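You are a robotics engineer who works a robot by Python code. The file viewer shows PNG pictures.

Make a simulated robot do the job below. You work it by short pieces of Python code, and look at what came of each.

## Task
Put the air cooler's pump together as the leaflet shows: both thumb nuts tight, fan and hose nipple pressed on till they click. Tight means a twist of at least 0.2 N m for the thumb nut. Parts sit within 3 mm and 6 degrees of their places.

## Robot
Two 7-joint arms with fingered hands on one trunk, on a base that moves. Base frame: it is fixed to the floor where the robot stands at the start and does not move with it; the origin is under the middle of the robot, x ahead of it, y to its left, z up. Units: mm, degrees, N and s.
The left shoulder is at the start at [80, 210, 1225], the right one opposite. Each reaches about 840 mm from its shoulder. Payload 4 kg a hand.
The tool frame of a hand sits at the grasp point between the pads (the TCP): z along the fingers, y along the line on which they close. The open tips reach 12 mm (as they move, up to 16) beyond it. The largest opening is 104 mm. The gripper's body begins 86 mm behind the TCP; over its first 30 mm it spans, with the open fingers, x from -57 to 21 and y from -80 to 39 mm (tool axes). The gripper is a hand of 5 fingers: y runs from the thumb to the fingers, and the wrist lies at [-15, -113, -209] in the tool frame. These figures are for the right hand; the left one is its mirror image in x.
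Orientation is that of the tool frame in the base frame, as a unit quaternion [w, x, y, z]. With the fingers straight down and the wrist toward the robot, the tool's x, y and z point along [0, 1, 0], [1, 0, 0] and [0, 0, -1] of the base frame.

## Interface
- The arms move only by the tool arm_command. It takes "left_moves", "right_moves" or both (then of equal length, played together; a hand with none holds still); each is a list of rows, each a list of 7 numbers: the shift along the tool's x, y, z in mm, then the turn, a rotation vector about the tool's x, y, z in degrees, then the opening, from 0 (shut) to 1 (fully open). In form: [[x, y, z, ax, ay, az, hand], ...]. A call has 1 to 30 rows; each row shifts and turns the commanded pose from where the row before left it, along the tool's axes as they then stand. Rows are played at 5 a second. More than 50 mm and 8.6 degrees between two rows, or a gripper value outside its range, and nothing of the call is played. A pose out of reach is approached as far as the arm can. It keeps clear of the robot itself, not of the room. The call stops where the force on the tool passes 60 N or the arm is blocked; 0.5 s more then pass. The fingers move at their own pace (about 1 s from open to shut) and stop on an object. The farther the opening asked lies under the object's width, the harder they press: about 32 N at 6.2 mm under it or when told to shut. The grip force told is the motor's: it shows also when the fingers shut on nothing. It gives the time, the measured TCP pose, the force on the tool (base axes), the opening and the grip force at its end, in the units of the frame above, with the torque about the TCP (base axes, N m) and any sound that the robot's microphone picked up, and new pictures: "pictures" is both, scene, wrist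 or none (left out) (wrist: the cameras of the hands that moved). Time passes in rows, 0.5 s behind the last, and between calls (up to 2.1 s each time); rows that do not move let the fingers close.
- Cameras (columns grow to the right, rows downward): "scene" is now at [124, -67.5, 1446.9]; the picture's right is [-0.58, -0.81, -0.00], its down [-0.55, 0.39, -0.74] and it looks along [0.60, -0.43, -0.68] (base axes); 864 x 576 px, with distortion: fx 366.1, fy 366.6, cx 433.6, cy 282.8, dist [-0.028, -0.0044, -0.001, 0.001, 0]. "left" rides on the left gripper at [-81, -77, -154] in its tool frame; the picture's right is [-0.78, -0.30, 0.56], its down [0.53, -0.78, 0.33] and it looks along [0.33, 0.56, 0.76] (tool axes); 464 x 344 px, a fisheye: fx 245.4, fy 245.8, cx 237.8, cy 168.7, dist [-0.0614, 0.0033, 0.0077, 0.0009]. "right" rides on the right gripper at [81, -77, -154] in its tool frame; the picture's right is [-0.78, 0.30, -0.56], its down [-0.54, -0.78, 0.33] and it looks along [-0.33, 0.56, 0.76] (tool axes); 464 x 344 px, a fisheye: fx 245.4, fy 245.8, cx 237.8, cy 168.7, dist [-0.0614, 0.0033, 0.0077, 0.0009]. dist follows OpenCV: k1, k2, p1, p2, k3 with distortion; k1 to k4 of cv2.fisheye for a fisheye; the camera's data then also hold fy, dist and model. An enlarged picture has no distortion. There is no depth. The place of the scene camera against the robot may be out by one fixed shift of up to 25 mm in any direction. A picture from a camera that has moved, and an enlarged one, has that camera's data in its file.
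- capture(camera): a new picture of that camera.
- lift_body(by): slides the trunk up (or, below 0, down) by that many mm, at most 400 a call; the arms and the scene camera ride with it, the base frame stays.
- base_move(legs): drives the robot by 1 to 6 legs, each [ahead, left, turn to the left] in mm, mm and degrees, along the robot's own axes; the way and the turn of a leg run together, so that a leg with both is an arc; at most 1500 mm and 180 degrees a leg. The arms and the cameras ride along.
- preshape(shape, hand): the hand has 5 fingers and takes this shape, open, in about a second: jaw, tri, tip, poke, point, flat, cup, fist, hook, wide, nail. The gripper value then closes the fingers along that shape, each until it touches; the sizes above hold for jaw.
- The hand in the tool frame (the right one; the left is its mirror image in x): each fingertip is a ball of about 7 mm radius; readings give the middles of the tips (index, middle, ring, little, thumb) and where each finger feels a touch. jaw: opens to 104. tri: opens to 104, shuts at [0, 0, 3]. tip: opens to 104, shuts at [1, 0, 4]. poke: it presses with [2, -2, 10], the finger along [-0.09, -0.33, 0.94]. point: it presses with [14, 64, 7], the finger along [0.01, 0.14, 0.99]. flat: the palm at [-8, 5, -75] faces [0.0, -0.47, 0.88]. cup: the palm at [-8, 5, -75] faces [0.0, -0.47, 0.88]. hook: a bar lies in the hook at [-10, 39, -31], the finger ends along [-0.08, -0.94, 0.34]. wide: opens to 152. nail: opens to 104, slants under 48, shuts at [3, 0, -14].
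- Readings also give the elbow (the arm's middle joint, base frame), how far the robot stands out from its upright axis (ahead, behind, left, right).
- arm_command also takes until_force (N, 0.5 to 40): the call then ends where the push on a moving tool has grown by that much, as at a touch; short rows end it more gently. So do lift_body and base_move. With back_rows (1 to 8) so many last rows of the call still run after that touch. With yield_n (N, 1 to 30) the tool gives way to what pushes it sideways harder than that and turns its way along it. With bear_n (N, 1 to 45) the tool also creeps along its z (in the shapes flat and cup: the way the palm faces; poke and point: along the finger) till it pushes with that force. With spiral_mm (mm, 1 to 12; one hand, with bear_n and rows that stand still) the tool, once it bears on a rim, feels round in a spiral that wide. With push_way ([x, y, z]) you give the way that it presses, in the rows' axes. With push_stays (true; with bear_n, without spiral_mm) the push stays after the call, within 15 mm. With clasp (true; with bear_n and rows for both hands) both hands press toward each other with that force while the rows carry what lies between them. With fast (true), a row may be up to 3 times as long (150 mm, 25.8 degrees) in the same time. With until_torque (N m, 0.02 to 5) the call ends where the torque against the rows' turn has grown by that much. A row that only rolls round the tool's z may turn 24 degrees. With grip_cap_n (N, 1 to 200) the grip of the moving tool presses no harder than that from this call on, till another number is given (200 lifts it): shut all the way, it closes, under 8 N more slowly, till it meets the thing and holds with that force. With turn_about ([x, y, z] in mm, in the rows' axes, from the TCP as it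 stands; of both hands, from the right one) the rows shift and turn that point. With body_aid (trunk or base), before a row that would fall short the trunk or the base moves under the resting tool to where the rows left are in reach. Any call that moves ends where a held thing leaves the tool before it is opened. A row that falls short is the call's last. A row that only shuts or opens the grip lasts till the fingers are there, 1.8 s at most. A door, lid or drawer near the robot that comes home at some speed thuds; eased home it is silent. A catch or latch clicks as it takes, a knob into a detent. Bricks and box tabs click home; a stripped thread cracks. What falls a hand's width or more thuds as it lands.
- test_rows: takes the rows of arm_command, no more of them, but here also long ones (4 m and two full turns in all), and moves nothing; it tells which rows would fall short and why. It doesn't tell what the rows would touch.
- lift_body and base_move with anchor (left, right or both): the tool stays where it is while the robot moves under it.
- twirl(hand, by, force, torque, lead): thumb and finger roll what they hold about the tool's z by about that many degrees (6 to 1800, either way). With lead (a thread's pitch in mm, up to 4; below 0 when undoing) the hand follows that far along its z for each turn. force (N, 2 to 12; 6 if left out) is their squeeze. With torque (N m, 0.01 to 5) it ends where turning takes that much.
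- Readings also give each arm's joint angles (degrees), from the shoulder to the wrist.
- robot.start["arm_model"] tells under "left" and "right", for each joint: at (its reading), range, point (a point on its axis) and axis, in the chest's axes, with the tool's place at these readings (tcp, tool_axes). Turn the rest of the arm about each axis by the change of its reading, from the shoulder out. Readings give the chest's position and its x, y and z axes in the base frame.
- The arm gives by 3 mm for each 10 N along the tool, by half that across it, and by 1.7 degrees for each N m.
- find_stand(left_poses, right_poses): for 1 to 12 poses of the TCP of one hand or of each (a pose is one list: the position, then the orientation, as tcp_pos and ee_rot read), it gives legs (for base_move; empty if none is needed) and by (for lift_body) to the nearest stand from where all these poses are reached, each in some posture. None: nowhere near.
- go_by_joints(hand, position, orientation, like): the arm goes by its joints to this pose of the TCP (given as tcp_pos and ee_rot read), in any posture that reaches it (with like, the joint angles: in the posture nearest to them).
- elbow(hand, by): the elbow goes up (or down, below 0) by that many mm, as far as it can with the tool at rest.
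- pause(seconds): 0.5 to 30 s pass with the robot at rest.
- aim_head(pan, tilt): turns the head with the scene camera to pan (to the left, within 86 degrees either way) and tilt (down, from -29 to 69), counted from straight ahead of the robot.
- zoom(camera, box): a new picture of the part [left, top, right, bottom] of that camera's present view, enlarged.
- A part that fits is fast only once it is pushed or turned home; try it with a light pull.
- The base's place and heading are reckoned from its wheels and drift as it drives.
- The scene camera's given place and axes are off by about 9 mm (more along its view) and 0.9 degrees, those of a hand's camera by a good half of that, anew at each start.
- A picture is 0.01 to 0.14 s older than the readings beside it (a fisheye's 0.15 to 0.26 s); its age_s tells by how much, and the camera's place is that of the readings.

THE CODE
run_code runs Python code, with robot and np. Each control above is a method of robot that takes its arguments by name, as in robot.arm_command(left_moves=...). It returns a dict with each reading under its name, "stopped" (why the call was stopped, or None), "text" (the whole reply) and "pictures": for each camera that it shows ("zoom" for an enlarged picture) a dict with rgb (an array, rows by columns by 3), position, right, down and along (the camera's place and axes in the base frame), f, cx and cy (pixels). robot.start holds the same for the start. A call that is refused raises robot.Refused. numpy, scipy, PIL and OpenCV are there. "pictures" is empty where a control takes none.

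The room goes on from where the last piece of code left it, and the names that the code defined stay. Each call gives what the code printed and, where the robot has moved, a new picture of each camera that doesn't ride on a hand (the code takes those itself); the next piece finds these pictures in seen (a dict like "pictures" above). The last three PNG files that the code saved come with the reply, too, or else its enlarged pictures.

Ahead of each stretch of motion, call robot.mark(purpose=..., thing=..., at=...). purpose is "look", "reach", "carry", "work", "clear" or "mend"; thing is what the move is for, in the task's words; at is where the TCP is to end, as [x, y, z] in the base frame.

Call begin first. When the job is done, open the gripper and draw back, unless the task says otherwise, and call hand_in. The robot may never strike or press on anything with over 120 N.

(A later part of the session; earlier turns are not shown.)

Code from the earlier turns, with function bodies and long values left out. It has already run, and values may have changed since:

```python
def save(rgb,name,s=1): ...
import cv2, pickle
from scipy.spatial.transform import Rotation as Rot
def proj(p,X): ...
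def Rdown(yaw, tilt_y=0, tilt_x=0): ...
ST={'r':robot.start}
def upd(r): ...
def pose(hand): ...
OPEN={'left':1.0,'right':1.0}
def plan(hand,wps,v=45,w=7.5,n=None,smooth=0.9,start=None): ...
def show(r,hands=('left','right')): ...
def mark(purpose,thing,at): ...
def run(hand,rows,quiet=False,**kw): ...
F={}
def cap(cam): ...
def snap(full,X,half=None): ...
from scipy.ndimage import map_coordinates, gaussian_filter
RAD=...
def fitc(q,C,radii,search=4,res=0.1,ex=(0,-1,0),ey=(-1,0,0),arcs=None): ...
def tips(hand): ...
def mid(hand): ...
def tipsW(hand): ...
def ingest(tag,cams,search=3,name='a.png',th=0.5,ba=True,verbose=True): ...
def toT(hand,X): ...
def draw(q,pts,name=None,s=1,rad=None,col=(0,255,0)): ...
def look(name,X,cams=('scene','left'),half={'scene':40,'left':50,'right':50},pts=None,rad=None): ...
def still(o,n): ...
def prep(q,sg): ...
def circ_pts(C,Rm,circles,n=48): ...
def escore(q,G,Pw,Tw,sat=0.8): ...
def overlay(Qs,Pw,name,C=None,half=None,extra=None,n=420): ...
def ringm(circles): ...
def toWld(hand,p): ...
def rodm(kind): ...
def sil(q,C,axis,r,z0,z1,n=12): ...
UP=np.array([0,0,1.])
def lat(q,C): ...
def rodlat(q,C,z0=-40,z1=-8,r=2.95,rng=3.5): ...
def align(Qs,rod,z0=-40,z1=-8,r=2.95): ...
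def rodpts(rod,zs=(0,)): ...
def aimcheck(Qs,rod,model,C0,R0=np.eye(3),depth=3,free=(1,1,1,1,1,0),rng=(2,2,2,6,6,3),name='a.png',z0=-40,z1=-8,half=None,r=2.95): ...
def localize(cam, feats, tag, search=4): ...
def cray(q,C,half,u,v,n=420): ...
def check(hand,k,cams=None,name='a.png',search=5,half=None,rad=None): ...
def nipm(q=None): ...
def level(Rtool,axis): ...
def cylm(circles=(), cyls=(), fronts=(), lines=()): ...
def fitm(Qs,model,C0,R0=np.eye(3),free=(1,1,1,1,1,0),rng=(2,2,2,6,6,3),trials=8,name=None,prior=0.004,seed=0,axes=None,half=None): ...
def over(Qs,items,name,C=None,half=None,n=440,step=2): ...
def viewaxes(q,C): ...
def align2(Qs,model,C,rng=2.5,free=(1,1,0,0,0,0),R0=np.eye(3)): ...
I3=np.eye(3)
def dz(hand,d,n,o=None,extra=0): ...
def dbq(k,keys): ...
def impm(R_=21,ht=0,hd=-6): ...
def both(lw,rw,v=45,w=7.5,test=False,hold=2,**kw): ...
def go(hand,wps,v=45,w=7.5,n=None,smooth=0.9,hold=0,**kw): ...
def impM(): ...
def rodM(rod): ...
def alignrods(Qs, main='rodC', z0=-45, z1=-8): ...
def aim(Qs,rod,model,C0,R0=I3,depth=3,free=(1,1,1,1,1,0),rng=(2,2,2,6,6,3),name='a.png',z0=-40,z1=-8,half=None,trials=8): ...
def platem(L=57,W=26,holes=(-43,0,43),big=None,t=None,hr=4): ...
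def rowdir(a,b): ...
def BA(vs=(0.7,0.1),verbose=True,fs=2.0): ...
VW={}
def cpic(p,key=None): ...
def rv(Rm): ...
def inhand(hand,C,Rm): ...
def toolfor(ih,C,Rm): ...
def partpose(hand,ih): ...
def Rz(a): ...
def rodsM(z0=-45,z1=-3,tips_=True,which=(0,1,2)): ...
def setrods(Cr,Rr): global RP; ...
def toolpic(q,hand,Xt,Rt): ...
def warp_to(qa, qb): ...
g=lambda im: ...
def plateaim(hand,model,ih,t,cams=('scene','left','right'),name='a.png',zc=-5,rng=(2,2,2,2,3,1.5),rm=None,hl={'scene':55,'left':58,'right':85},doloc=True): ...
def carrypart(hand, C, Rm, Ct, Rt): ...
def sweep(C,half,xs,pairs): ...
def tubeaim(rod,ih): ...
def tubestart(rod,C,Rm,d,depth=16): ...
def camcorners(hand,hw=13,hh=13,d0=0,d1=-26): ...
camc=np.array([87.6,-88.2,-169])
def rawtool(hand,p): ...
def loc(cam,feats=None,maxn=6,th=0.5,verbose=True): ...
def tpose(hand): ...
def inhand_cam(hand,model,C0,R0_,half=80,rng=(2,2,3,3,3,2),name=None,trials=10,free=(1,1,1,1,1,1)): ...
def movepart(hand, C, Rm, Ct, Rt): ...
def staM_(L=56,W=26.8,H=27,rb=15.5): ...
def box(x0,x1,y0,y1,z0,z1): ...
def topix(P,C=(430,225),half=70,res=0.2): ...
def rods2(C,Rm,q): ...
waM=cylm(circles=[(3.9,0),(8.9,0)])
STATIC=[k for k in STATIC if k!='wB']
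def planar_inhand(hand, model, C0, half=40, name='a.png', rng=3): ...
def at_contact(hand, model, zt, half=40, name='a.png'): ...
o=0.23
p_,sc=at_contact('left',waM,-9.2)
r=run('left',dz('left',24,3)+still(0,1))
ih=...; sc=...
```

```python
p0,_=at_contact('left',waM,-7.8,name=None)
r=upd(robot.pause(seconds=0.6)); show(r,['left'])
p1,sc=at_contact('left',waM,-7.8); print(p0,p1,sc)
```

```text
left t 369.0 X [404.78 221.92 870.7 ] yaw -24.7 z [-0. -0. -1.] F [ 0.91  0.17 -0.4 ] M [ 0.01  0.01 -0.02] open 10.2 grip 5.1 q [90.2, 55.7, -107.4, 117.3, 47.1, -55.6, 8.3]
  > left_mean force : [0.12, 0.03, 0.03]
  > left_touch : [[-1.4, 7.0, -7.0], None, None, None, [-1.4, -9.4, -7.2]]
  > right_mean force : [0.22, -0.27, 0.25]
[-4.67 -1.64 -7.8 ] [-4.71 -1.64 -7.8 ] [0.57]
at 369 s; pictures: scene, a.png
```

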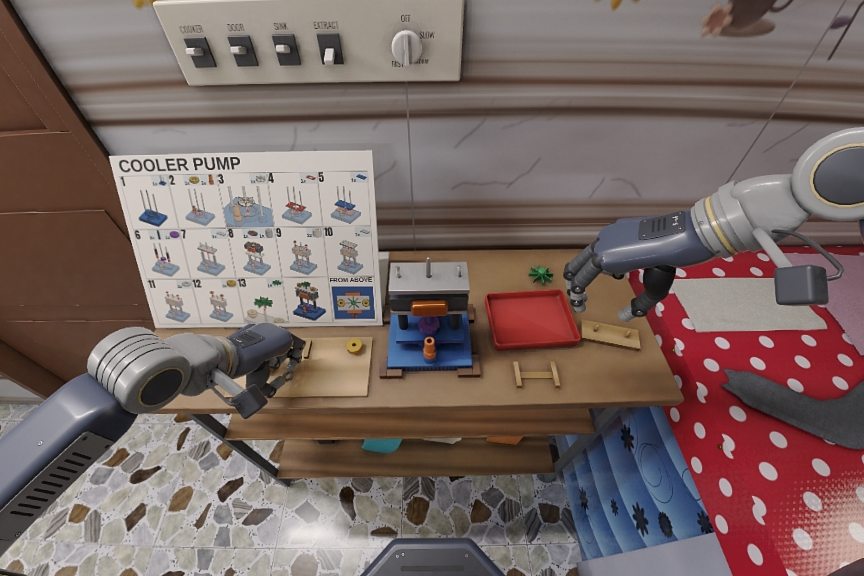

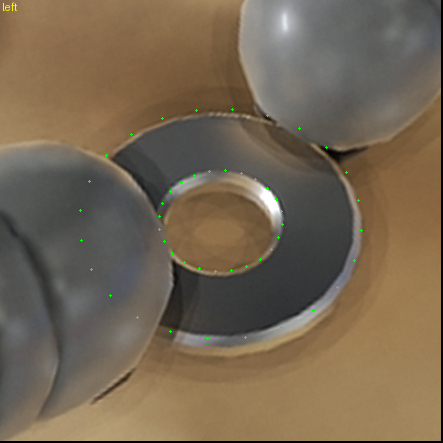

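```python
ihW=np.array([-4.5,-1.4,-7.4])
X,R_=pose('left')
Rh=Rdown(-40); Xh=F['rodR']+[0,0,5.5+1.6]-Rh@ihW; print(Xh)
wp=[(X+[6,-30,110],R_,0),(np.r_[440,75,1066],Rh,0),(np.r_[Xh[:2]+[-3,5],1072],Rh,0),(Xh,Rh,0)]
go('left',wp,v=40,hold=5)
loc('right',maxn=5)
C0=toWld('left',ihW)
Q=look(None,C0-[0,0,10],cams=('scene','left','right'),half={'scene':24,'left':45,'right':28})
waM2=cylm(circles=[(3.9,0),(8.8,0)],fronts=[(8.9,-1.6)])
C,Rm,d,d2=aim(Q,'rodR',waM2,C0,depth=1.6,rng=(2.5,2.5,2.5,6,6,1),z0=-19,z1=-6,half=24)
```

```text
[ 488.29  -44.87 1043.25]
left t 372.5 X [ 486.53  -46.69 1043.5 ] yaw -40.3 z [-0.    0.01 -1.  ] F [ 0.38 -0.38  0.  ] M [ 0.02 -0.01  0.  ] open 10.3 grip 3.0 q [19.6, 81.8, -75.3, 96.7, 62.4, -74.9, 34.6]
  > left_mean force : [0.03, -0.06, -0.07]
  > left_touch : [[-2.3, 7.3, -6.6], None, None, None, [-3.2, -9.6, -7.3]]
  > right_mean force : [0.34, 0.1, -0.28]
  > left joints allow a turn about the tool's z of : [120.0, -150.0]
loc right ['nutR', 'nutL'] [-0.84  0.02 -0.19  0.    0.03  0.03] res 0.1
  rod in scene 1.75 0.62;  rod in left 0.35 0.59;  rod in right -0.85 0.59;
   scene shift [-1.05 -0.46] lat 0.43 [0.49];   left shift [0.19 0.31] lat 1.45 [0.59];   right shift [ 0.09 -0.09] lat 0.20 [0.38];
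mouth - tip [-1.05 -1.37  6.36] by laterals [-0.19 -0.99] axis [ 0.03 -0.03  1.  ] [0.21, 0.55, 0.37]
at 373 s; pictures: scene, a.png
```

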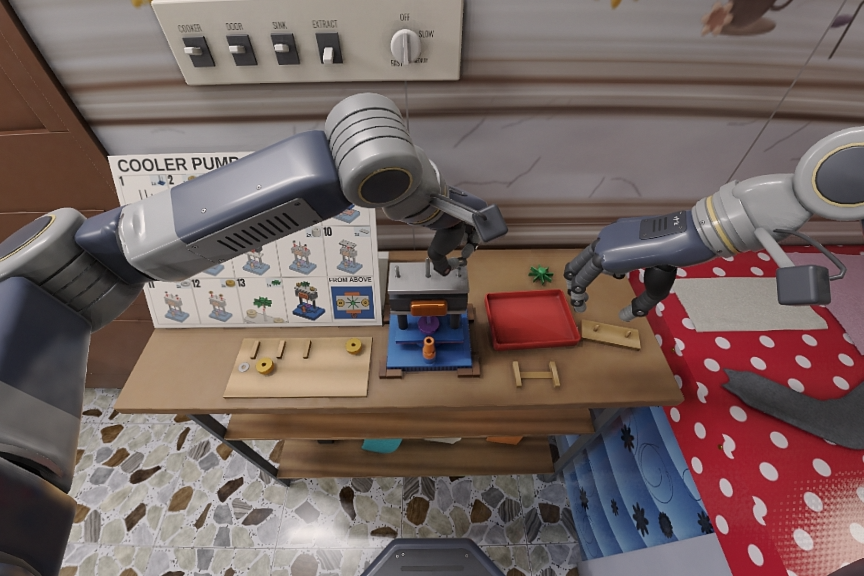

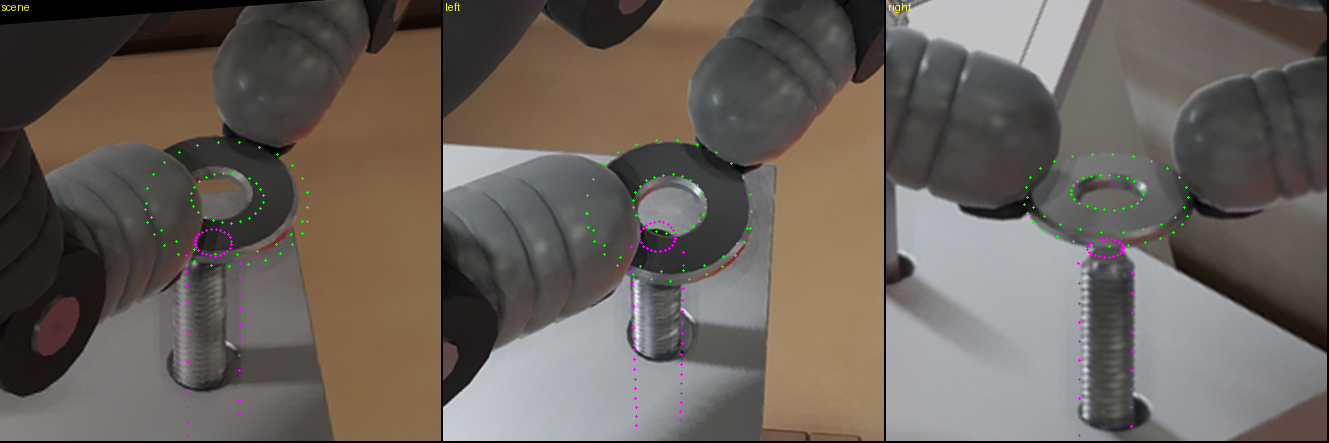

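```python
r=run('left',dz('left',[1.05,1.42,-1.5],1)+still(0,1)+dz('left',-9,2)+dz('left',-12.5,2)+still(0,1),until_force=1.5)
Q=look('a.png',[484,-47,1030],cams=('scene','left','right'),half={'scene':24,'left':45,'right':28})
if not r['stopped'] and r.get('left_touch'):
    X,R_=pose('left'); mark('clear','steel washer',X+[0,0,50])
    r=run('left',[[0,0,0,0,0,0,0.24]],grip_cap_n=200)
    Q=look('b.png',[484,-47,1030],cams=('scene','left','right'),half={'scene':24,'left':45,'right':28})
```

```text
left t 374.2 X [ 488.89  -44.82 1020.3 ] yaw -40.3 z [-0.    0.01 -1.  ] F [-0.09  0.72  0.6 ] M [-0.03  0.03 -0.01] open 10.3 grip 2.3 q [20.4, 78.7, -77.6, 96.9, 59.5, -72.8, 34.3]
  > left_touch : [[-1.9, 6.1, -7.2], None, None, None, [-3.6, -10.5, -7.0]]
  > left joints allow a turn about the tool's z of : [130.0, -160.0]
left t 375.5 X [ 488.79  -44.86 1020.5 ] yaw -40.3 z [-0.    0.01 -1.  ] F [ 0.03  1.21 -0.1 ] M [ 0.01  0.01 -0.01] open 24.7 grip 0.0 q [20.4, 78.8, -77.5, 97.0, 59.5, -72.8, 34.3]
  > left_mean force : [-0.04, 0.09, 0.19]
  > right_mean force : [-0.16, -0.13, 0.12]
  > left joints allow a turn about the tool's z of : [130.0, -160.0]
at 376 s; pictures: scene, a.png, b.png
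```

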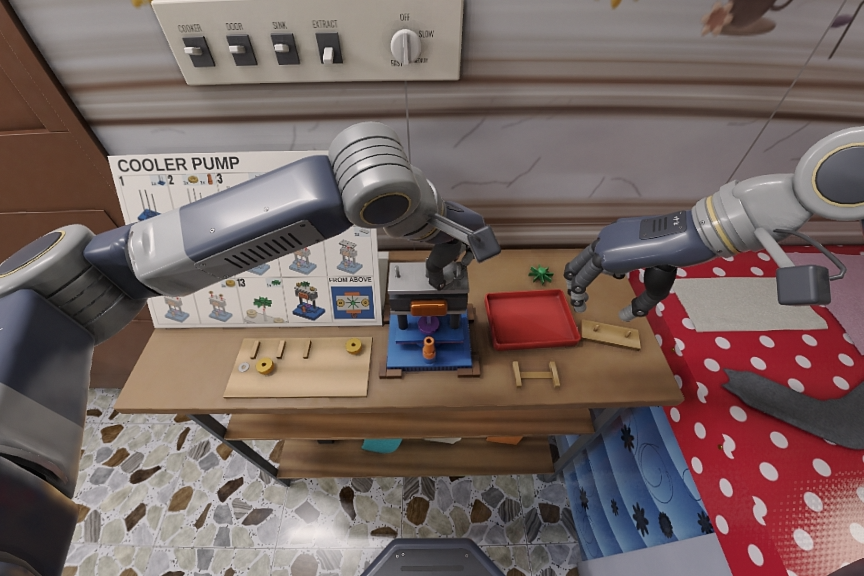

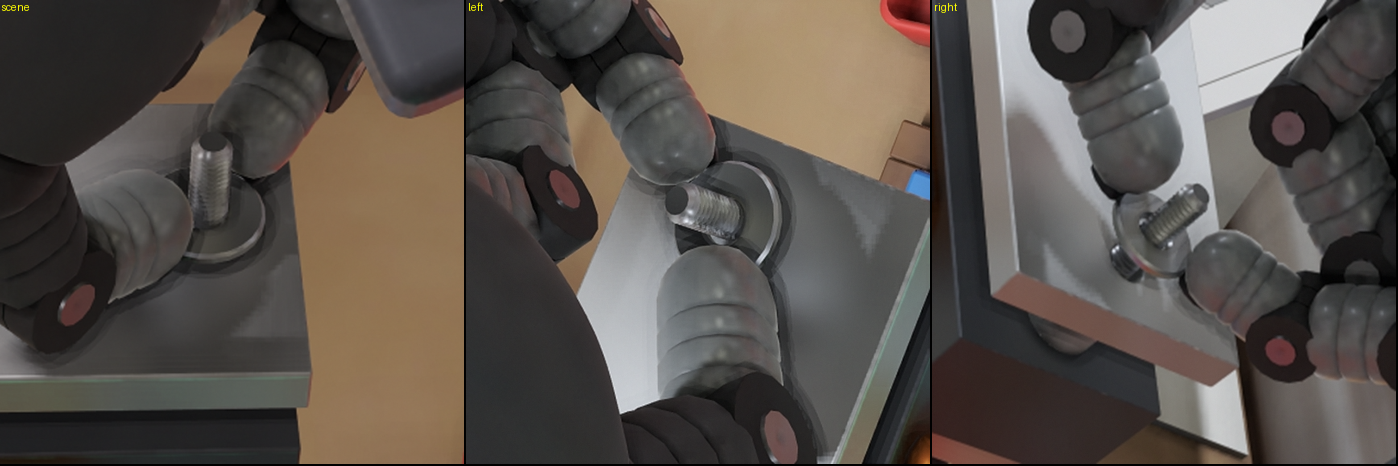

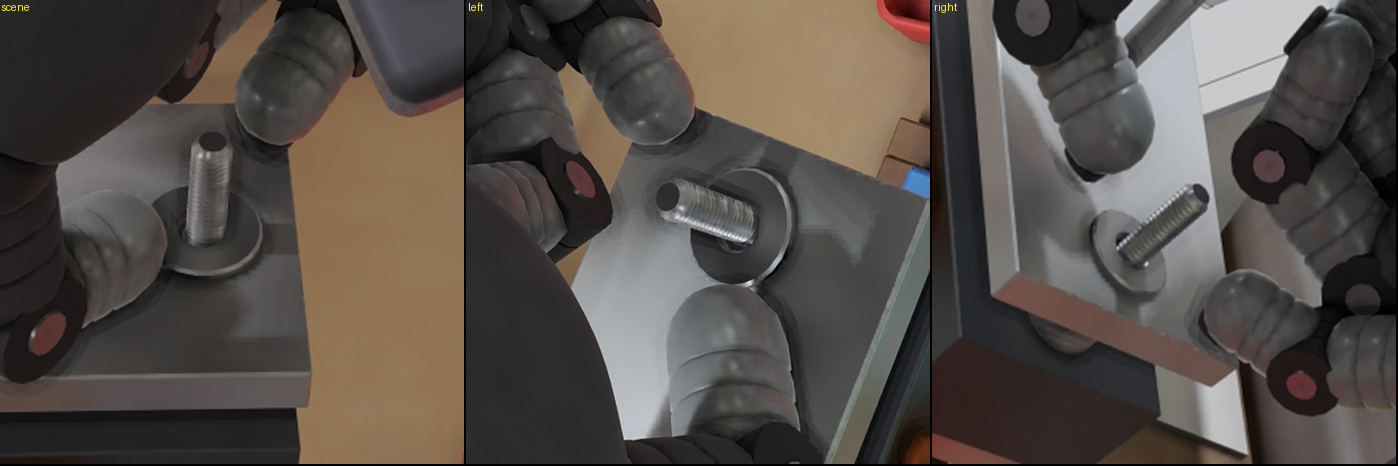

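```python
q=cpic(snap(cap('scene'),F['wA'],24)); Xw,sc,_=fitc(q,F['wA'],RAD['wA'],4); print(Xw,sc)
X,R_=pose('left'); RL=Rdown(12); XL=np.r_[Xw[:2],849.2]-RL@[-1.8,-1.2,0]
o=0.24
wp=[(X+[0,0,46],R_,o),(np.r_[462,25,1074],Rdown(-26),o),(np.r_[432,235,975],Rdown(4),o),(XL+[0,0,55],RL,o),(XL+[0,0,13],RL,o)]
mark('reach','steel washer',XL)
go('left',wp,hold=3); print(tips('left'))
STATIC=[k for k in STATIC if k!='wA']
pw,sc=planar_inhand('left',waM,Xw); print(pw,sc,toT('left',Xw))
```

```text
[428.21 306.78 857.41] 0.5855654762554693
left t 378.9 X [427.53 311.64 861.1 ] yaw 12.1 z [-0. -0. -1.] F [ 1.   -0.55  0.5 ] M [-0.01 -0.01 -0.01] open 24.8 grip 0.0 q [90.9, 58.6, -108.9, 113.9, 27.0, -60.8, 48.9]
  > left_mean force : [0.2, -0.36, -0.04]
  > right_mean force : [-0.18, 0.17, 0.06]
  > left joints allow a turn about the tool's z of : [40.0, -70.0]
[[ -2.2  20.4 -13.7]
 [  8.5  -3.8 -46.7]
 [ 25.8  -7.3 -54.9]
 [ 36.1  -7.5 -62.6]
 [ -1.7 -20.8 -15.1]]
[-5.65  0.01  3.04] [0.74] [-4.88 -0.34  3.71]
at 379 s; pictures: scene, a.png
```

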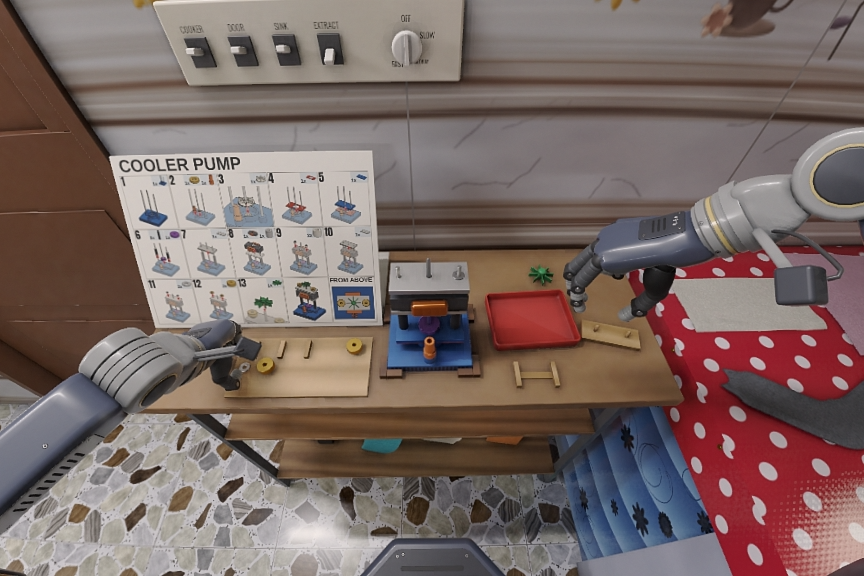

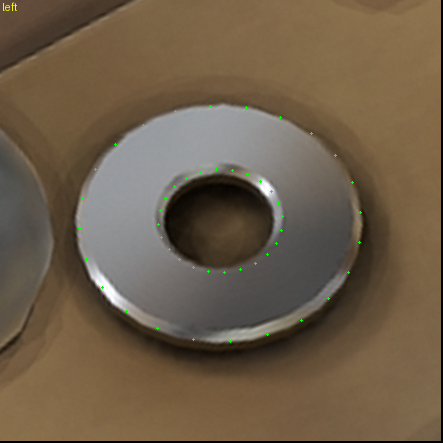

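```python
r=run('left',[[-2.1,0.7,4.0,0,0,0,o],[-1.6,0.5,3.5,0,0,0,o]],quiet=True)
r=run('left',[[0,0,2.0,0,0,0,o],[0,0,1.0,0,0,0,o]]+still(o,1),bear_n=3)
p_,sc=at_contact('left',waM,-9.0); print(p_,sc)
t_=r.get('left_touch')
assert t_ and t_[0] and t_[4] and abs(t_[0][1])<25 and -3.2<p_[0]<-0.4,'check'
r=run('left',still(0,4),bear_n=3,grip_cap_n=5); print(tips('left'))
assert r['left_gripper_force']>2.5 and r['left_opening']>4
mark('carry','steel washer',F['rodL']+[0,0,-22])
r=run('left',dz('left',24,3)+still(0,1)); print(tips('left'))
p_,sc=at_contact('left',waM,-7.6); print(p_,sc)
```

```text
left t 380.8 X [429.68 306.58 848.8 ] yaw 12.1 z [ 0. -0. -1.] F [-0.94  0.69  3.3 ] M [-0.03 -0.07 -0.03] open 25.1 grip 0.1 q [90.4, 56.8, -110.1, 112.3, 24.8, -59.8, 49.4]
  > left_touch : [[-6.2, 15.0, -7.0], None, None, None, [-1.5, -21.4, -6.0]]
  > left joints allow a turn about the tool's z of : [40.0, -70.0]
[-1.71 -2.27 -9.  ] [0.7]
left t 382.1 X [429.85 307.19 849.1 ] yaw 12.1 z [ 0. -0. -1.] F [-0.56  0.3   3.7 ] M [-0.03 -0.   -0.02] open 12.1 grip 5.4 q [90.4, 56.9, -110.0, 112.3, 24.8, -59.8, 49.4]
  > left_mean force : [0.63, -0.09, 3.48]
  > left_touch : [[-1.6, 9.8, -8.2], None, None, None, [-0.2, -10.0, -8.4]]
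  > right_mean force : [-0.31, -0.19, -0.13]
  > left joints allow a turn about the tool's z of : [40.0, -70.0]
[[ -3.5  12.1 -14.2]
 [  8.9  -4.1 -49.8]
 [ 25.1  -6.3 -58.3]
 [ 35.8  -8.2 -65.2]
 [ -3.1 -13.9 -15. ]]
left t 383.1 X [430.99 306.81 872.  ] yaw 12.1 z [-0. -0. -1.] F [-0.24 -0.21 -0.6 ] M [-0.01  0.01 -0.03] open 10.9 grip 5.4 q [89.4, 58.8, -106.7, 114.9, 28.2, -63.1, 48.9]
  > left_touch : [[0.1, 6.7, -6.6], None, None, None, [0.7, -10.6, -7.2]]
  > left joints allow a turn about the tool's z of : [210.0, -60.0]
[[ -4.4  11.9 -13. ]
 [  7.3  -2.9 -56.7]
 [ 24.5  -6.  -64.5]
 [ 36.   -5.1 -69. ]
 [ -3.7 -14.6 -13.7]]
[-2.5  -1.79 -7.6 ] [0.52]
at 383 s; pictures: scene, a.png
```

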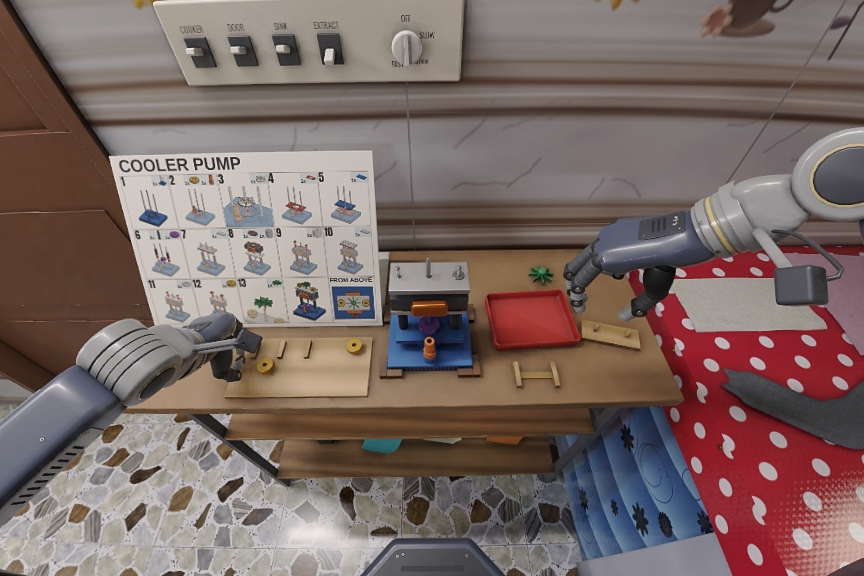

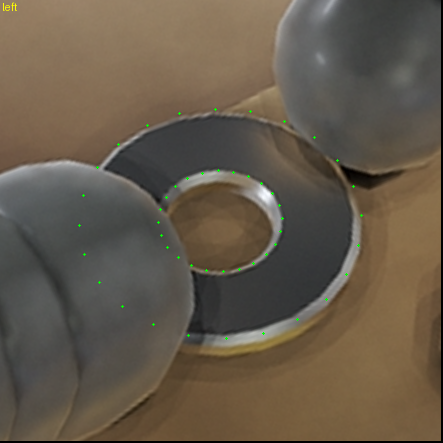

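```python
def rodlat2(q,C,z0=-17,z1=-7,r=2.9,rng=2.5,show_=False):
    s=lat(q,C); us=np.arange(-8,8.001,0.05); zs=np.arange(z0,z1,0.05)
    P=np.array(C)+us[None,:,None]*s+zs[:,None,None]*UP
    uv=proj(q,P.reshape(-1,3)).reshape(len(zs),len(us),2).astype(np.float32)
    im=cv2.remap(q['rgb'],uv[...,0],uv[...,1],cv2.INTER_CUBIC).astype(float).mean(2); g=np.log(im+8)
    hp=np.abs(gaussian_filter(g,(1.5,2))-gaussian_filter(g,(8,2))); E=np.median(hp,axis=0)
    gx=np.abs(np.median(gaussian_filter(g,(2,2.5),order=(0,1)),axis=0))
    best=[]
    for d in np.arange(-rng,rng,0.05):
        f=lambda A,a,b: A[(us>=d+a)&(us<=d+b)].mean()
        e=(min(f(E,-r+0.2,-r+1.2),f(E,r-1.2,r-0.2))-max(f(E,-r-1.3,-r-0.3),f(E,r+0.3,r+1.3)))/E.max()
        ed=np.sqrt(f(gx,-r-0.1,-r+0.1)*f(gx,r-0.1,r+0.1))/gx.max()
        best.append((e+ed,d))
    sc,d=max(best); return d,sc
def alignrods(Qs,main='rodC',z0=-45,z1=-8):
    out={}
    for c,q in Qs.items():
        d,sc=(rodlat(q,F[main],z0,z1) if main=='rodC' else rodlat2(q,F[main],z0,z1,rng=1.0 if c=='scene' else 3.0)); q2=dict(q); q2['position']=q['position']-d*lat(q,F[main]); out[c]=q2; print('  rod in',c,round(d,2),round(sc,2),end=';')
    print(); return out
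ihW=np.array([-2.4,-1.6,-7.4])
X,R_=pose('left')
Rh=Rdown(-50); Xh=F['rodL']+[0,0,5.5+1.6]-Rh@ihW; print(Xh)
wp=[(X+[2,-40,95],Rdown(-4),0),(np.r_[455,115,1050],Rdown(-35),0),(np.r_[Xh[:2]+[-2,5],1060],Rh,0),(Xh,Rh,0)]
go('left',wp,v=40,hold=5)
loc('right',maxn=5)
C0=toWld('left',ihW)
Q=look(None,C0-[0,0,10],cams=('scene','left','right'),half={'scene':24,'left':45,'right':24})
C,Rm,d,d2=aim(Q,'rodL',waM2,C0,depth=1.6,rng=(2.5,2.5,2.5,6,6,1),z0=-18,z1=-9,half=24)
```

```text
[ 486.11   39.1  1043.25]
left t 386.4 X [ 482.5    38.29 1042.3 ] yaw -50.0 z [ 0.01  0.   -1.  ] F [ 0.21 -0.24  0.3 ] M [ 0.01  0.03 -0.02] open 11.7 grip 2.3 q [38.6, 83.8, -78.1, 102.4, 77.7, -66.7, 13.4]
  > left_mean force : [-0.13, 0.13, -0.1]
  > left_touch : [[0.0, 7.0, -7.3], None, None, None, [-2.1, -8.7, -6.6]]
  > right_mean force : [0.19, -0.06, -0.14]
  > left joints allow a turn about the tool's z of : [160.0, -170.0]
loc right ['nutR', 'nutL'] [-0.72  0.1  -0.31 -0.    0.03  0.02] res 0.1
  rod in scene 0.35 0.9;  rod in left -0.9 0.15;  rod in right -0.5 0.98;
   scene shift [ 0.16 -0.07] lat -2.01 [0.55];   left shift [1.88 2.27] lat 0.30 [0.48];   right shift [-0.06  0.02] lat -3.36 [0.47];
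mouth - tip [-2.76  1.8   5.14] by laterals [-3.73  0.78] axis [-0.02  0.01  1.  ] [0.54, 0.06, 0.46]
at 386 s; pictures: scene, a.png
```

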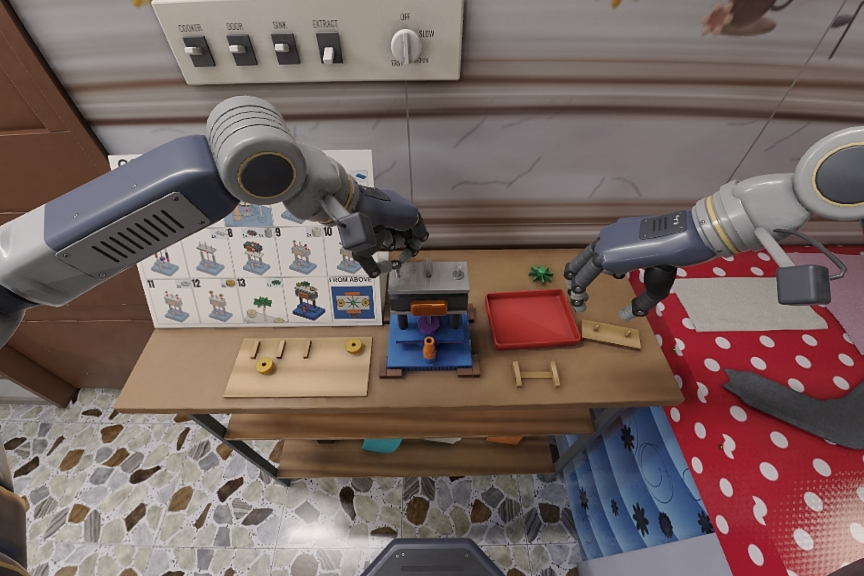

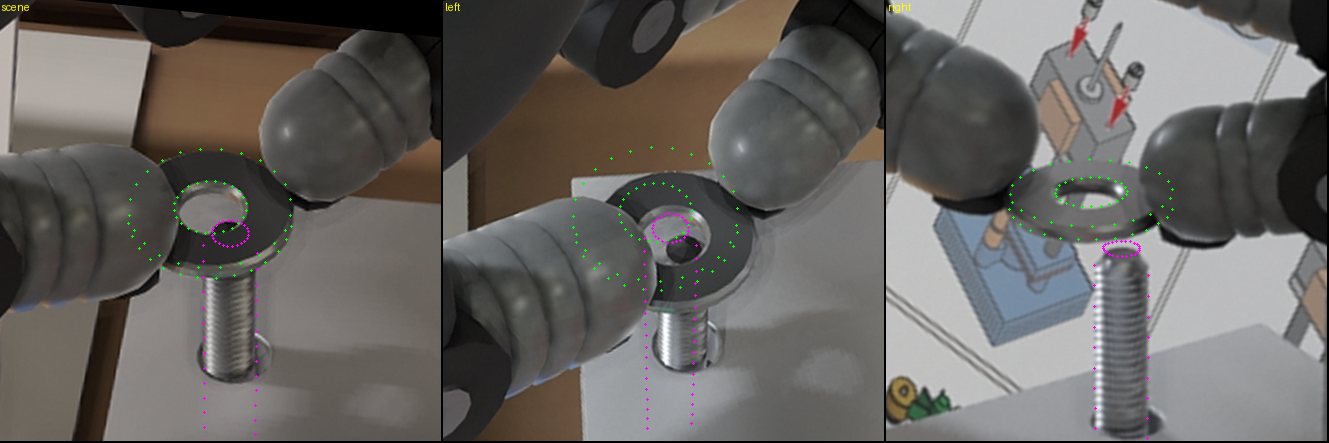

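```python
r=run('left',dz('left',[2.76,-1.8,-1.0],2)+still(0,1)+dz('left',-8.5,2)+dz('left',-12.3,2)+still(0,1),until_force=1.5)
Q=look('a.png',[483,39,1030],cams=('scene','left','right'),half={'scene':24,'left':45,'right':24})
if not r['stopped'] and r.get('left_touch'):
    X,R_=pose('left'); mark('clear','steel washer',X+[0,0,40])
    r=run('left',[[0,0,0,0,0,0,0.26]],grip_cap_n=200)
    Q=look('b.png',[483,39,1030],cams=('scene','left','right'),half={'scene':24,'left':45,'right':24})
```

```text
left t 388.1 X [ 488.74   36.92 1035.6 ] yaw -50.0 z [ 0.01  0.   -1.  ] F [-0.13  0.05  0.3 ] M [-0.02 -0.01  0.01] open 11.8 grip 3.0 q [37.8, 83.0, -78.6, 101.3, 76.8, -66.2, 13.0]
STOPPED: stopped in row 6 (left hand): the force on the tool changed by as much as was asked; the commanded pose now lies on the row's line, as far along as the tool got
  > left_touch : [[0.3, 7.9, -8.7], None, None, None, [0.1, -9.2, -7.6]]
  > left joints allow a turn about the tool's z of : [160.0, -170.0]
  > stopped in row 6 (left hand) : the force on the tool changed by as much as was asked; the commanded pose now lies on the row's line, as far along as the tool got
at 388 s; pictures: scene, a.png
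```

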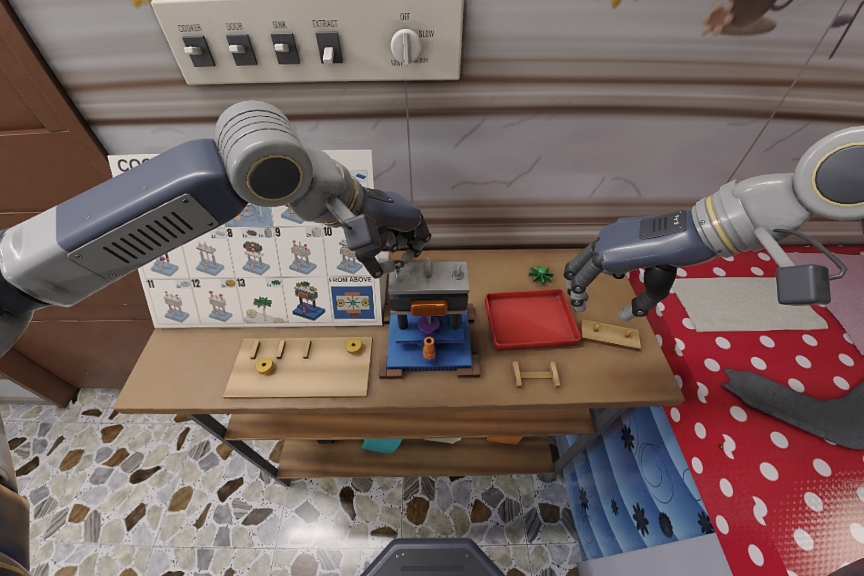

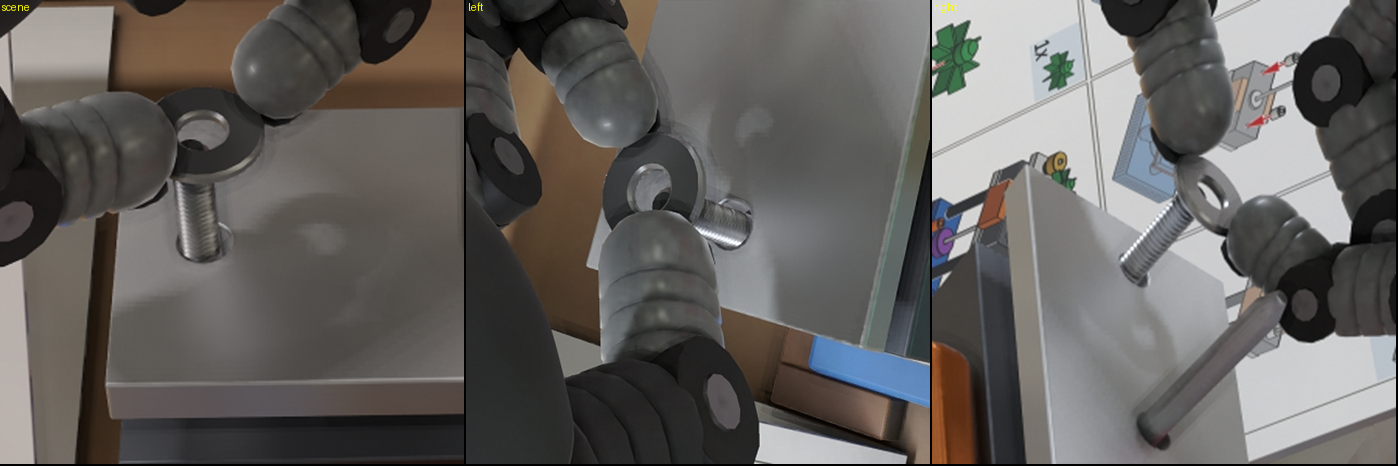

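```python
loc('right',maxn=5)
C0=toWld('left',ihW)
Q=look(None,C0-[0,0,8],cams=('scene','right'),half={'scene':24,'left':45,'right':24})
C,Rm,d,d2=aim(Q,'rodL',waM2,F['rodL']+[2,-1,2],depth=1.6,rng=(2.5,2.5,2,12,12,1),z0=-18,z1=-9,half=24,trials=14)
```

```text
loc right ['nutR', 'nutL'] [-0.87  0.12 -0.32 -0.01  0.03  0.03] res 0.0
  rod in scene 0.35 0.87;  rod in right -0.6 1.02;
   scene shift [-0.   -0.02] lat 1.70 [0.55];   right shift [-0.04  0.06] lat 2.42 [0.52];
mouth - tip [ 2.   -1.44  0.08] by laterals [ 1.95 -1.45] axis [ 0.01 -0.01  1.  ] [0.55, 0.5]
at 388 s; pictures: a.png
```

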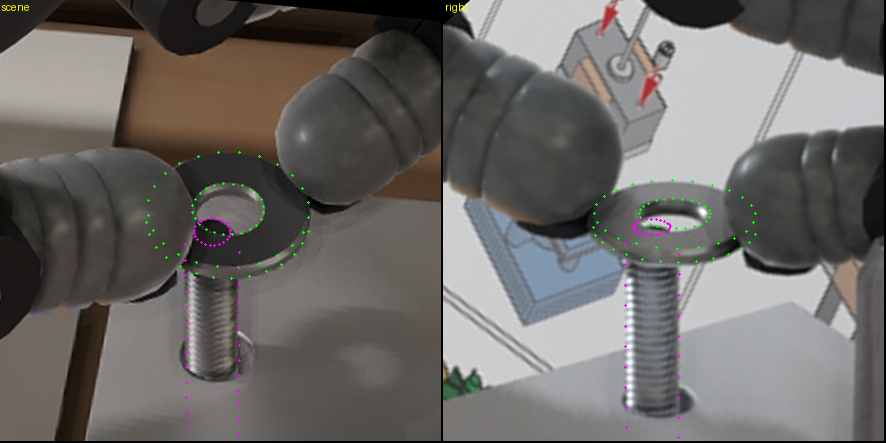

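```python
r=run('left',dz('left',[-0.7,0.5,1.2],1)+dz('left',[-1.3,0.95,0],1)+still(0,2))
Q=look(None,F['rodL']-[0,0,6],cams=('scene','right'),half={'scene':24,'left':45,'right':24})
C,Rm,d,d2=aim(Q,'rodL',waM2,F['rodL']+[0,0,2.7],depth=1.6,rng=(2.5,2.5,2,8,8,1),z0=-18,z1=-9,half=24,trials=14)
```

```text
left t 389.0 X [ 485.5    38.15 1036.4 ] yaw -50.0 z [ 0.01  0.   -1.  ] F [ 0.89 -0.06  0.6 ] M [-0.01 -0.    0.01] open 11.7 grip 2.6 q [38.1, 83.0, -78.5, 101.8, 76.8, -66.4, 13.1]
  > left_mean force : [-0.08, 0.12, 0.35]
  > left_touch : [[-0.9, 7.5, -8.2], None, None, None, [-0.3, -8.5, -8.3]]
  > right_mean force : [-0.06, 0.34, -0.03]
  > left joints allow a turn about the tool's z of : [160.0, -170.0]
  rod in scene 0.35 0.86;  rod in right 0.2 1.02;
   scene shift [0.01 0.03] lat 0.63 [0.5];   right shift [ 0.05 -0.04] lat 0.46 [0.51];
mouth - tip [ 0.1  -0.61  1.06] by laterals [ 0.16 -0.62] axis [-0.03  0.    1.  ] [0.5, 0.51]
at 389 s; pictures: scene, a.png
```

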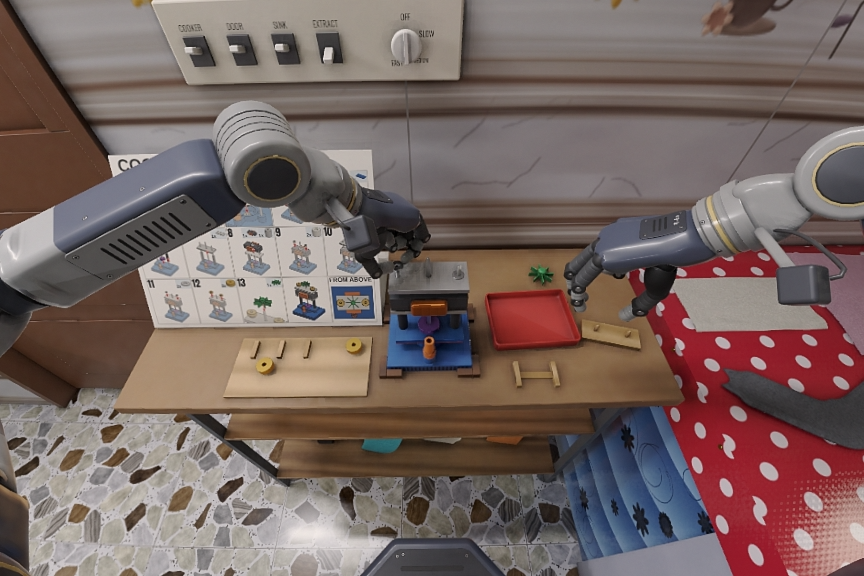

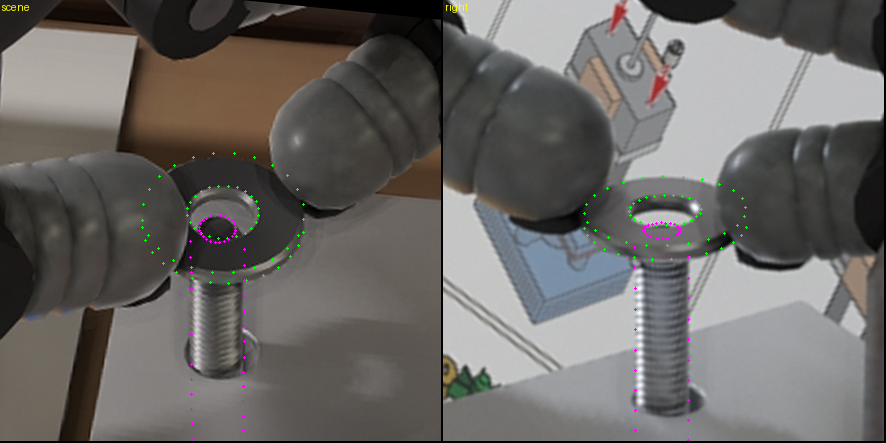

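```python
r=run('left',dz('left',[0,0.5,-2.5],1)+dz('left',-5,1)+dz('left',-10,2)+still(0,1),until_force=1.5)
Q=look('a.png',[483,39,1030],cams=('scene','left','right'),half={'scene':24,'left':45,'right':24})
if not r['stopped'] and r.get('left_touch'):
    X,R_=pose('left'); mark('clear','steel washer',X+[0,0,40])
    r=run('left',[[0,0,0,0,0,0,0.26]],grip_cap_n=200)
    Q=look('b.png',[483,39,1030],cams=('scene','left','right'),half={'scene':24,'left':45,'right':24})
```

```text
left t 390.2 X [ 485.48   39.22 1019.2 ] yaw -50.0 z [ 0.01  0.   -1.  ] F [0.63 0.05 0.7 ] M [-0.02  0.03 -0.01] open 11.8 grip 2.8 q [38.7, 80.8, -80.4, 102.0, 74.6, -64.9, 12.7]
  > left_touch : [[-0.9, 7.5, -7.7], None, None, None, [-2.0, -9.4, -7.8]]
  > left joints allow a turn about the tool's z of : [160.0, -170.0]
left t 391.7 X [ 485.51   39.13 1018.8 ] yaw -50.0 z [ 0.01  0.   -1.  ] F [ 0.67 -0.04 -0.2 ] M [ 0.03  0.04 -0.02] open 26.3 grip 0.1 q [38.7, 80.7, -80.4, 102.0, 74.5, -64.9, 12.7]
  > left_mean force : [0.2, -0.52, 0.24]
  > right_mean force : [0.19, -0.06, 0.09]
  > left joints allow a turn about the tool's z of : [160.0, -170.0]
at 392 s; pictures: scene, a.png, b.png
```

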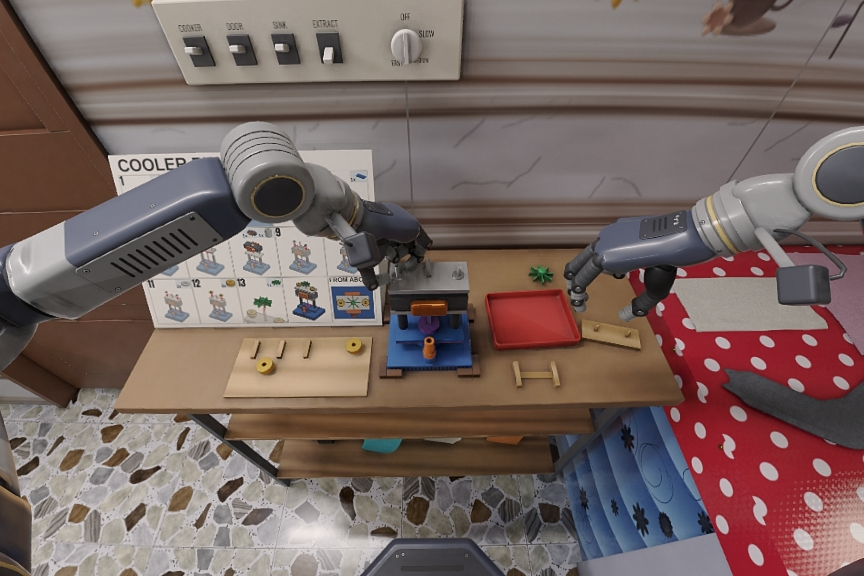

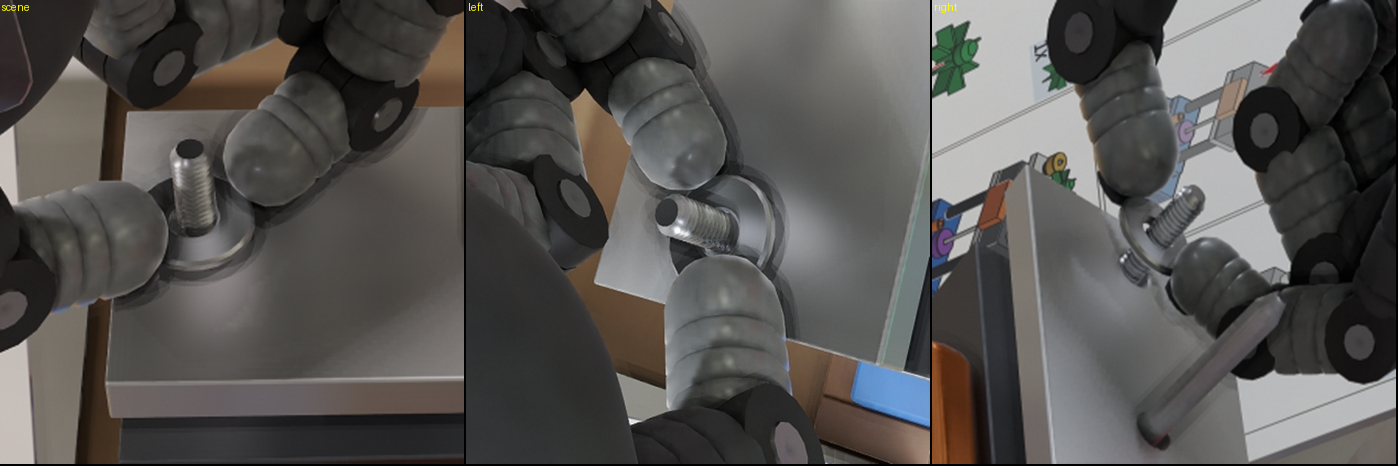

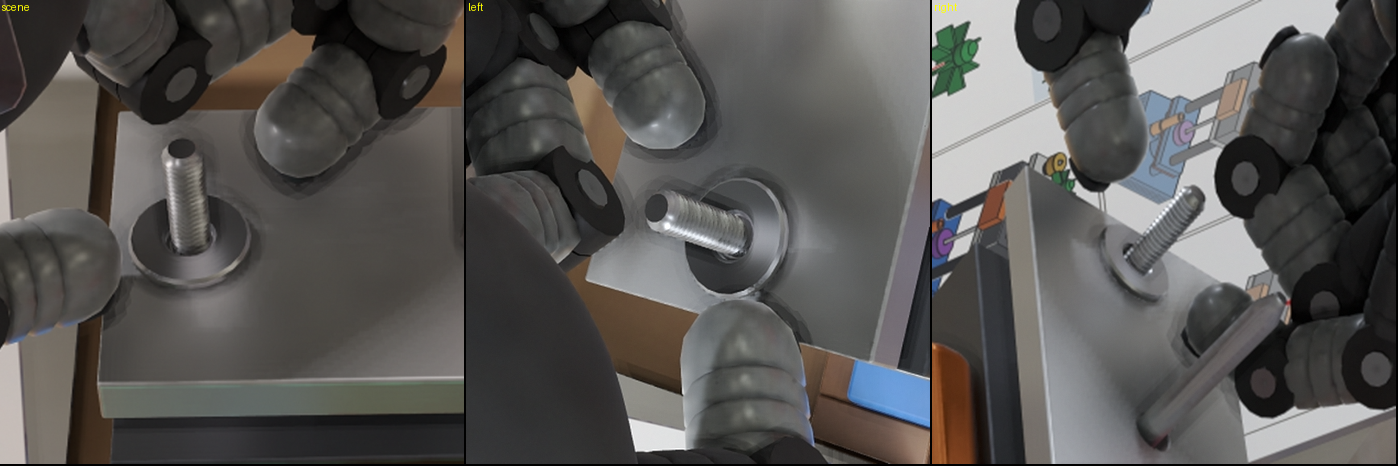

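```python
loc('right',maxn=5)
Q=look(None,F['nutR']-[0,0,6],cams=('scene','right'),half={'scene':16,'right':12})
nutM=cylm(circles=[(3.6,0),(12.7,0)],cyls=[(13.0,-8,-1)],fronts=[(13.0,-9)])
C,Rm,sc=fitm(Q,nutM,F['nutR'],I3,free=(1,1,1,0,0,0),rng=(2,2,1,1,1,1),name='a.png',half=20); print(C,sc)
z=robot.zoom(camera='scene',box=[195,275,305,328])['pictures']['zoom']; save(z['rgb'],'b.png')
```

```text
loc right ['nutR', 'nutL'] [-0.83  0.03 -0.28  0.    0.03  0.02] res 0.1
[463.46 124.16 869.7 ] [0.55, 0.68]
at 392 s; pictures: a.png, b.png
```

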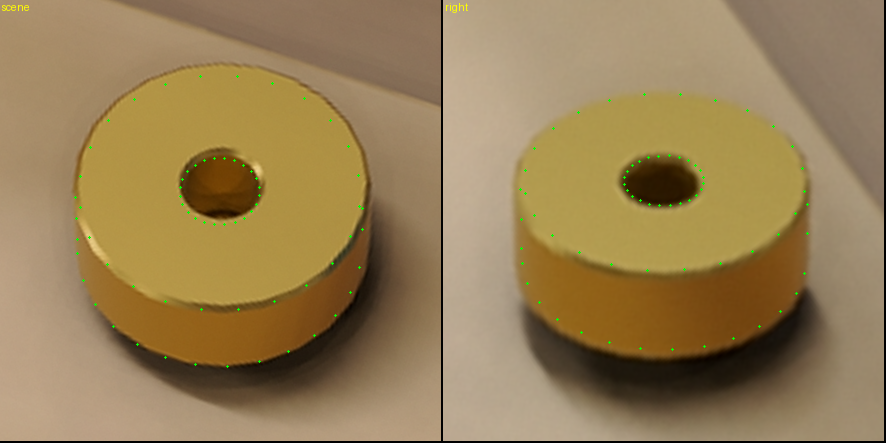

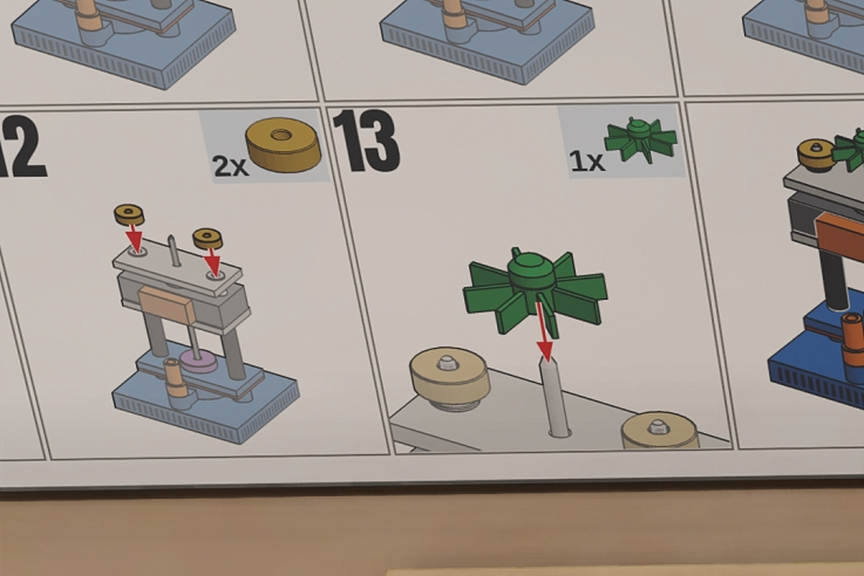

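```python
nutM=cylm(circles=[(3.8,0),(13.0,0)],cyls=[(13.4,-8,-1)],fronts=[(13.3,-9.3)])
Cn,_,sc=fitm(Q,nutM,F['nutR'],I3,free=(1,1,1,0,0,0),rng=(2,2,1,1,1,1)); print(Cn,sc)
X,R_=pose('left'); RL=Rdown(-20,0,-2.5); XL=np.r_[Cn[:2],866.6]-RL@[-0.5,0,3.2]; print(XL)
wp=[(X+[0,0,30],R_,0.3),(np.r_[468,100,1045],Rdown(-36),0.4),(XL+[-3,3,90],RL,0.6),(XL+[0,0,24],RL,0.9)]
rows=plan('left',wp,v=40)
Xp,Rp=X.copy(),R_.copy()
for r in rows:
    Xp=Xp+Rp@r[:3]; Rp=Rp@Rot.from_rotvec(np.radians(r[3:6])).as_matrix(); print(Xp,round(r[6],2),'index',Xp+Rp@[-12,60,-30],'cam',Xp+Rp@(camc*[-1,1,1]))
```

```text
[463.55 124.24 869.84] [0.58, 0.71]
[463.59 124.76 869.8 ]
[ 484.94   41.14 1033.36] 0.28 index [ 514.1   -12.6  1063.46] cam [ 359.81   51.93 1201.41]
[ 480.24   57.45 1046.64] 0.33 index [ 513.16    5.92 1076.72] cam [ 355.02   59.63 1214.95]
[ 472.63   83.93 1044.75] 0.37 index [ 511.21   36.46 1074.78] cam [ 348.52   72.38 1213.5 ]
[ 467.02  103.79 1028.63] 0.43 index [ 510.41   60.95 1059.07] cam [ 344.1    79.46 1196.89]
[463.91 115.32 997.85] 0.51 index [ 511.14   77.56 1029.28] cam [ 341.73   79.25 1164.54]
[461.66 124.32 965.14] 0.59 index [512.15  92.02 997.56] cam [ 341.5    76.63 1130.37]
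[461.93 126.32 931.42] 0.73 index [512.92  94.99 964.01] cam [ 342.24   76.66 1096.41]
[463.04 125.3  905.78] 0.85 index [514.04  93.97 938.36] cam [ 343.35   75.65 1070.77]
[463.59 124.76 893.8 ] 0.9 index [514.58  93.43 926.39] cam [ 343.9    75.1  1058.79]
at 392 s; pictures: none, as the robot has not moved
```

```python
mark('reach','thumb nut',XL)
r=run('left',rows+still(0.9,1))
r=upd(robot.preshape(shape='tip',hand='left')); OPEN['left']=1.0; show(r,['left']); print(tips('left'))
STATIC=[k for k in STATIC if k!='nutR']
pw,sc=planar_inhand('left',nutM,Cn,half=45); print(pw,sc,toT('left',Cn))
```

```text
left t 393.9 X [462.64 125.78 895.3 ] yaw -20.1 z [ 0.04 -0.02 -1.  ] F [-0.08  0.18 -0.6 ] M [ 0.03 -0.02 -0.02] open 95.9 grip 0.1 q [58.4, 64.0, -102.6, 113.2, 34.6, -59.2, 45.3]
  > left joints allow a turn about the tool's z of : [200.0, -70.0]
left t 394.8 X [462.69 125.91 895.8 ] yaw -20.1 z [ 0.04 -0.02 -1.  ] F [0.59 0.9  0.4 ] M [ 0.02  0.01 -0.02] open 97.5 grip 0.0 q [58.4, 64.1, -102.5, 113.2, 34.7, -59.3, 45.3]
[[ -0.9  56.9   2.9]
 [  8.2  -4.1 -48. ]
 [ 25.4  -6.  -56.1]
 [ 35.9  -8.  -61.6]
 [ -0.6 -59.5   2.1]]
[-0.96  0.59 26.25] [0.64] [-1.15  0.3  26.  ]
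at 396 s; pictures: scene, a.png
```

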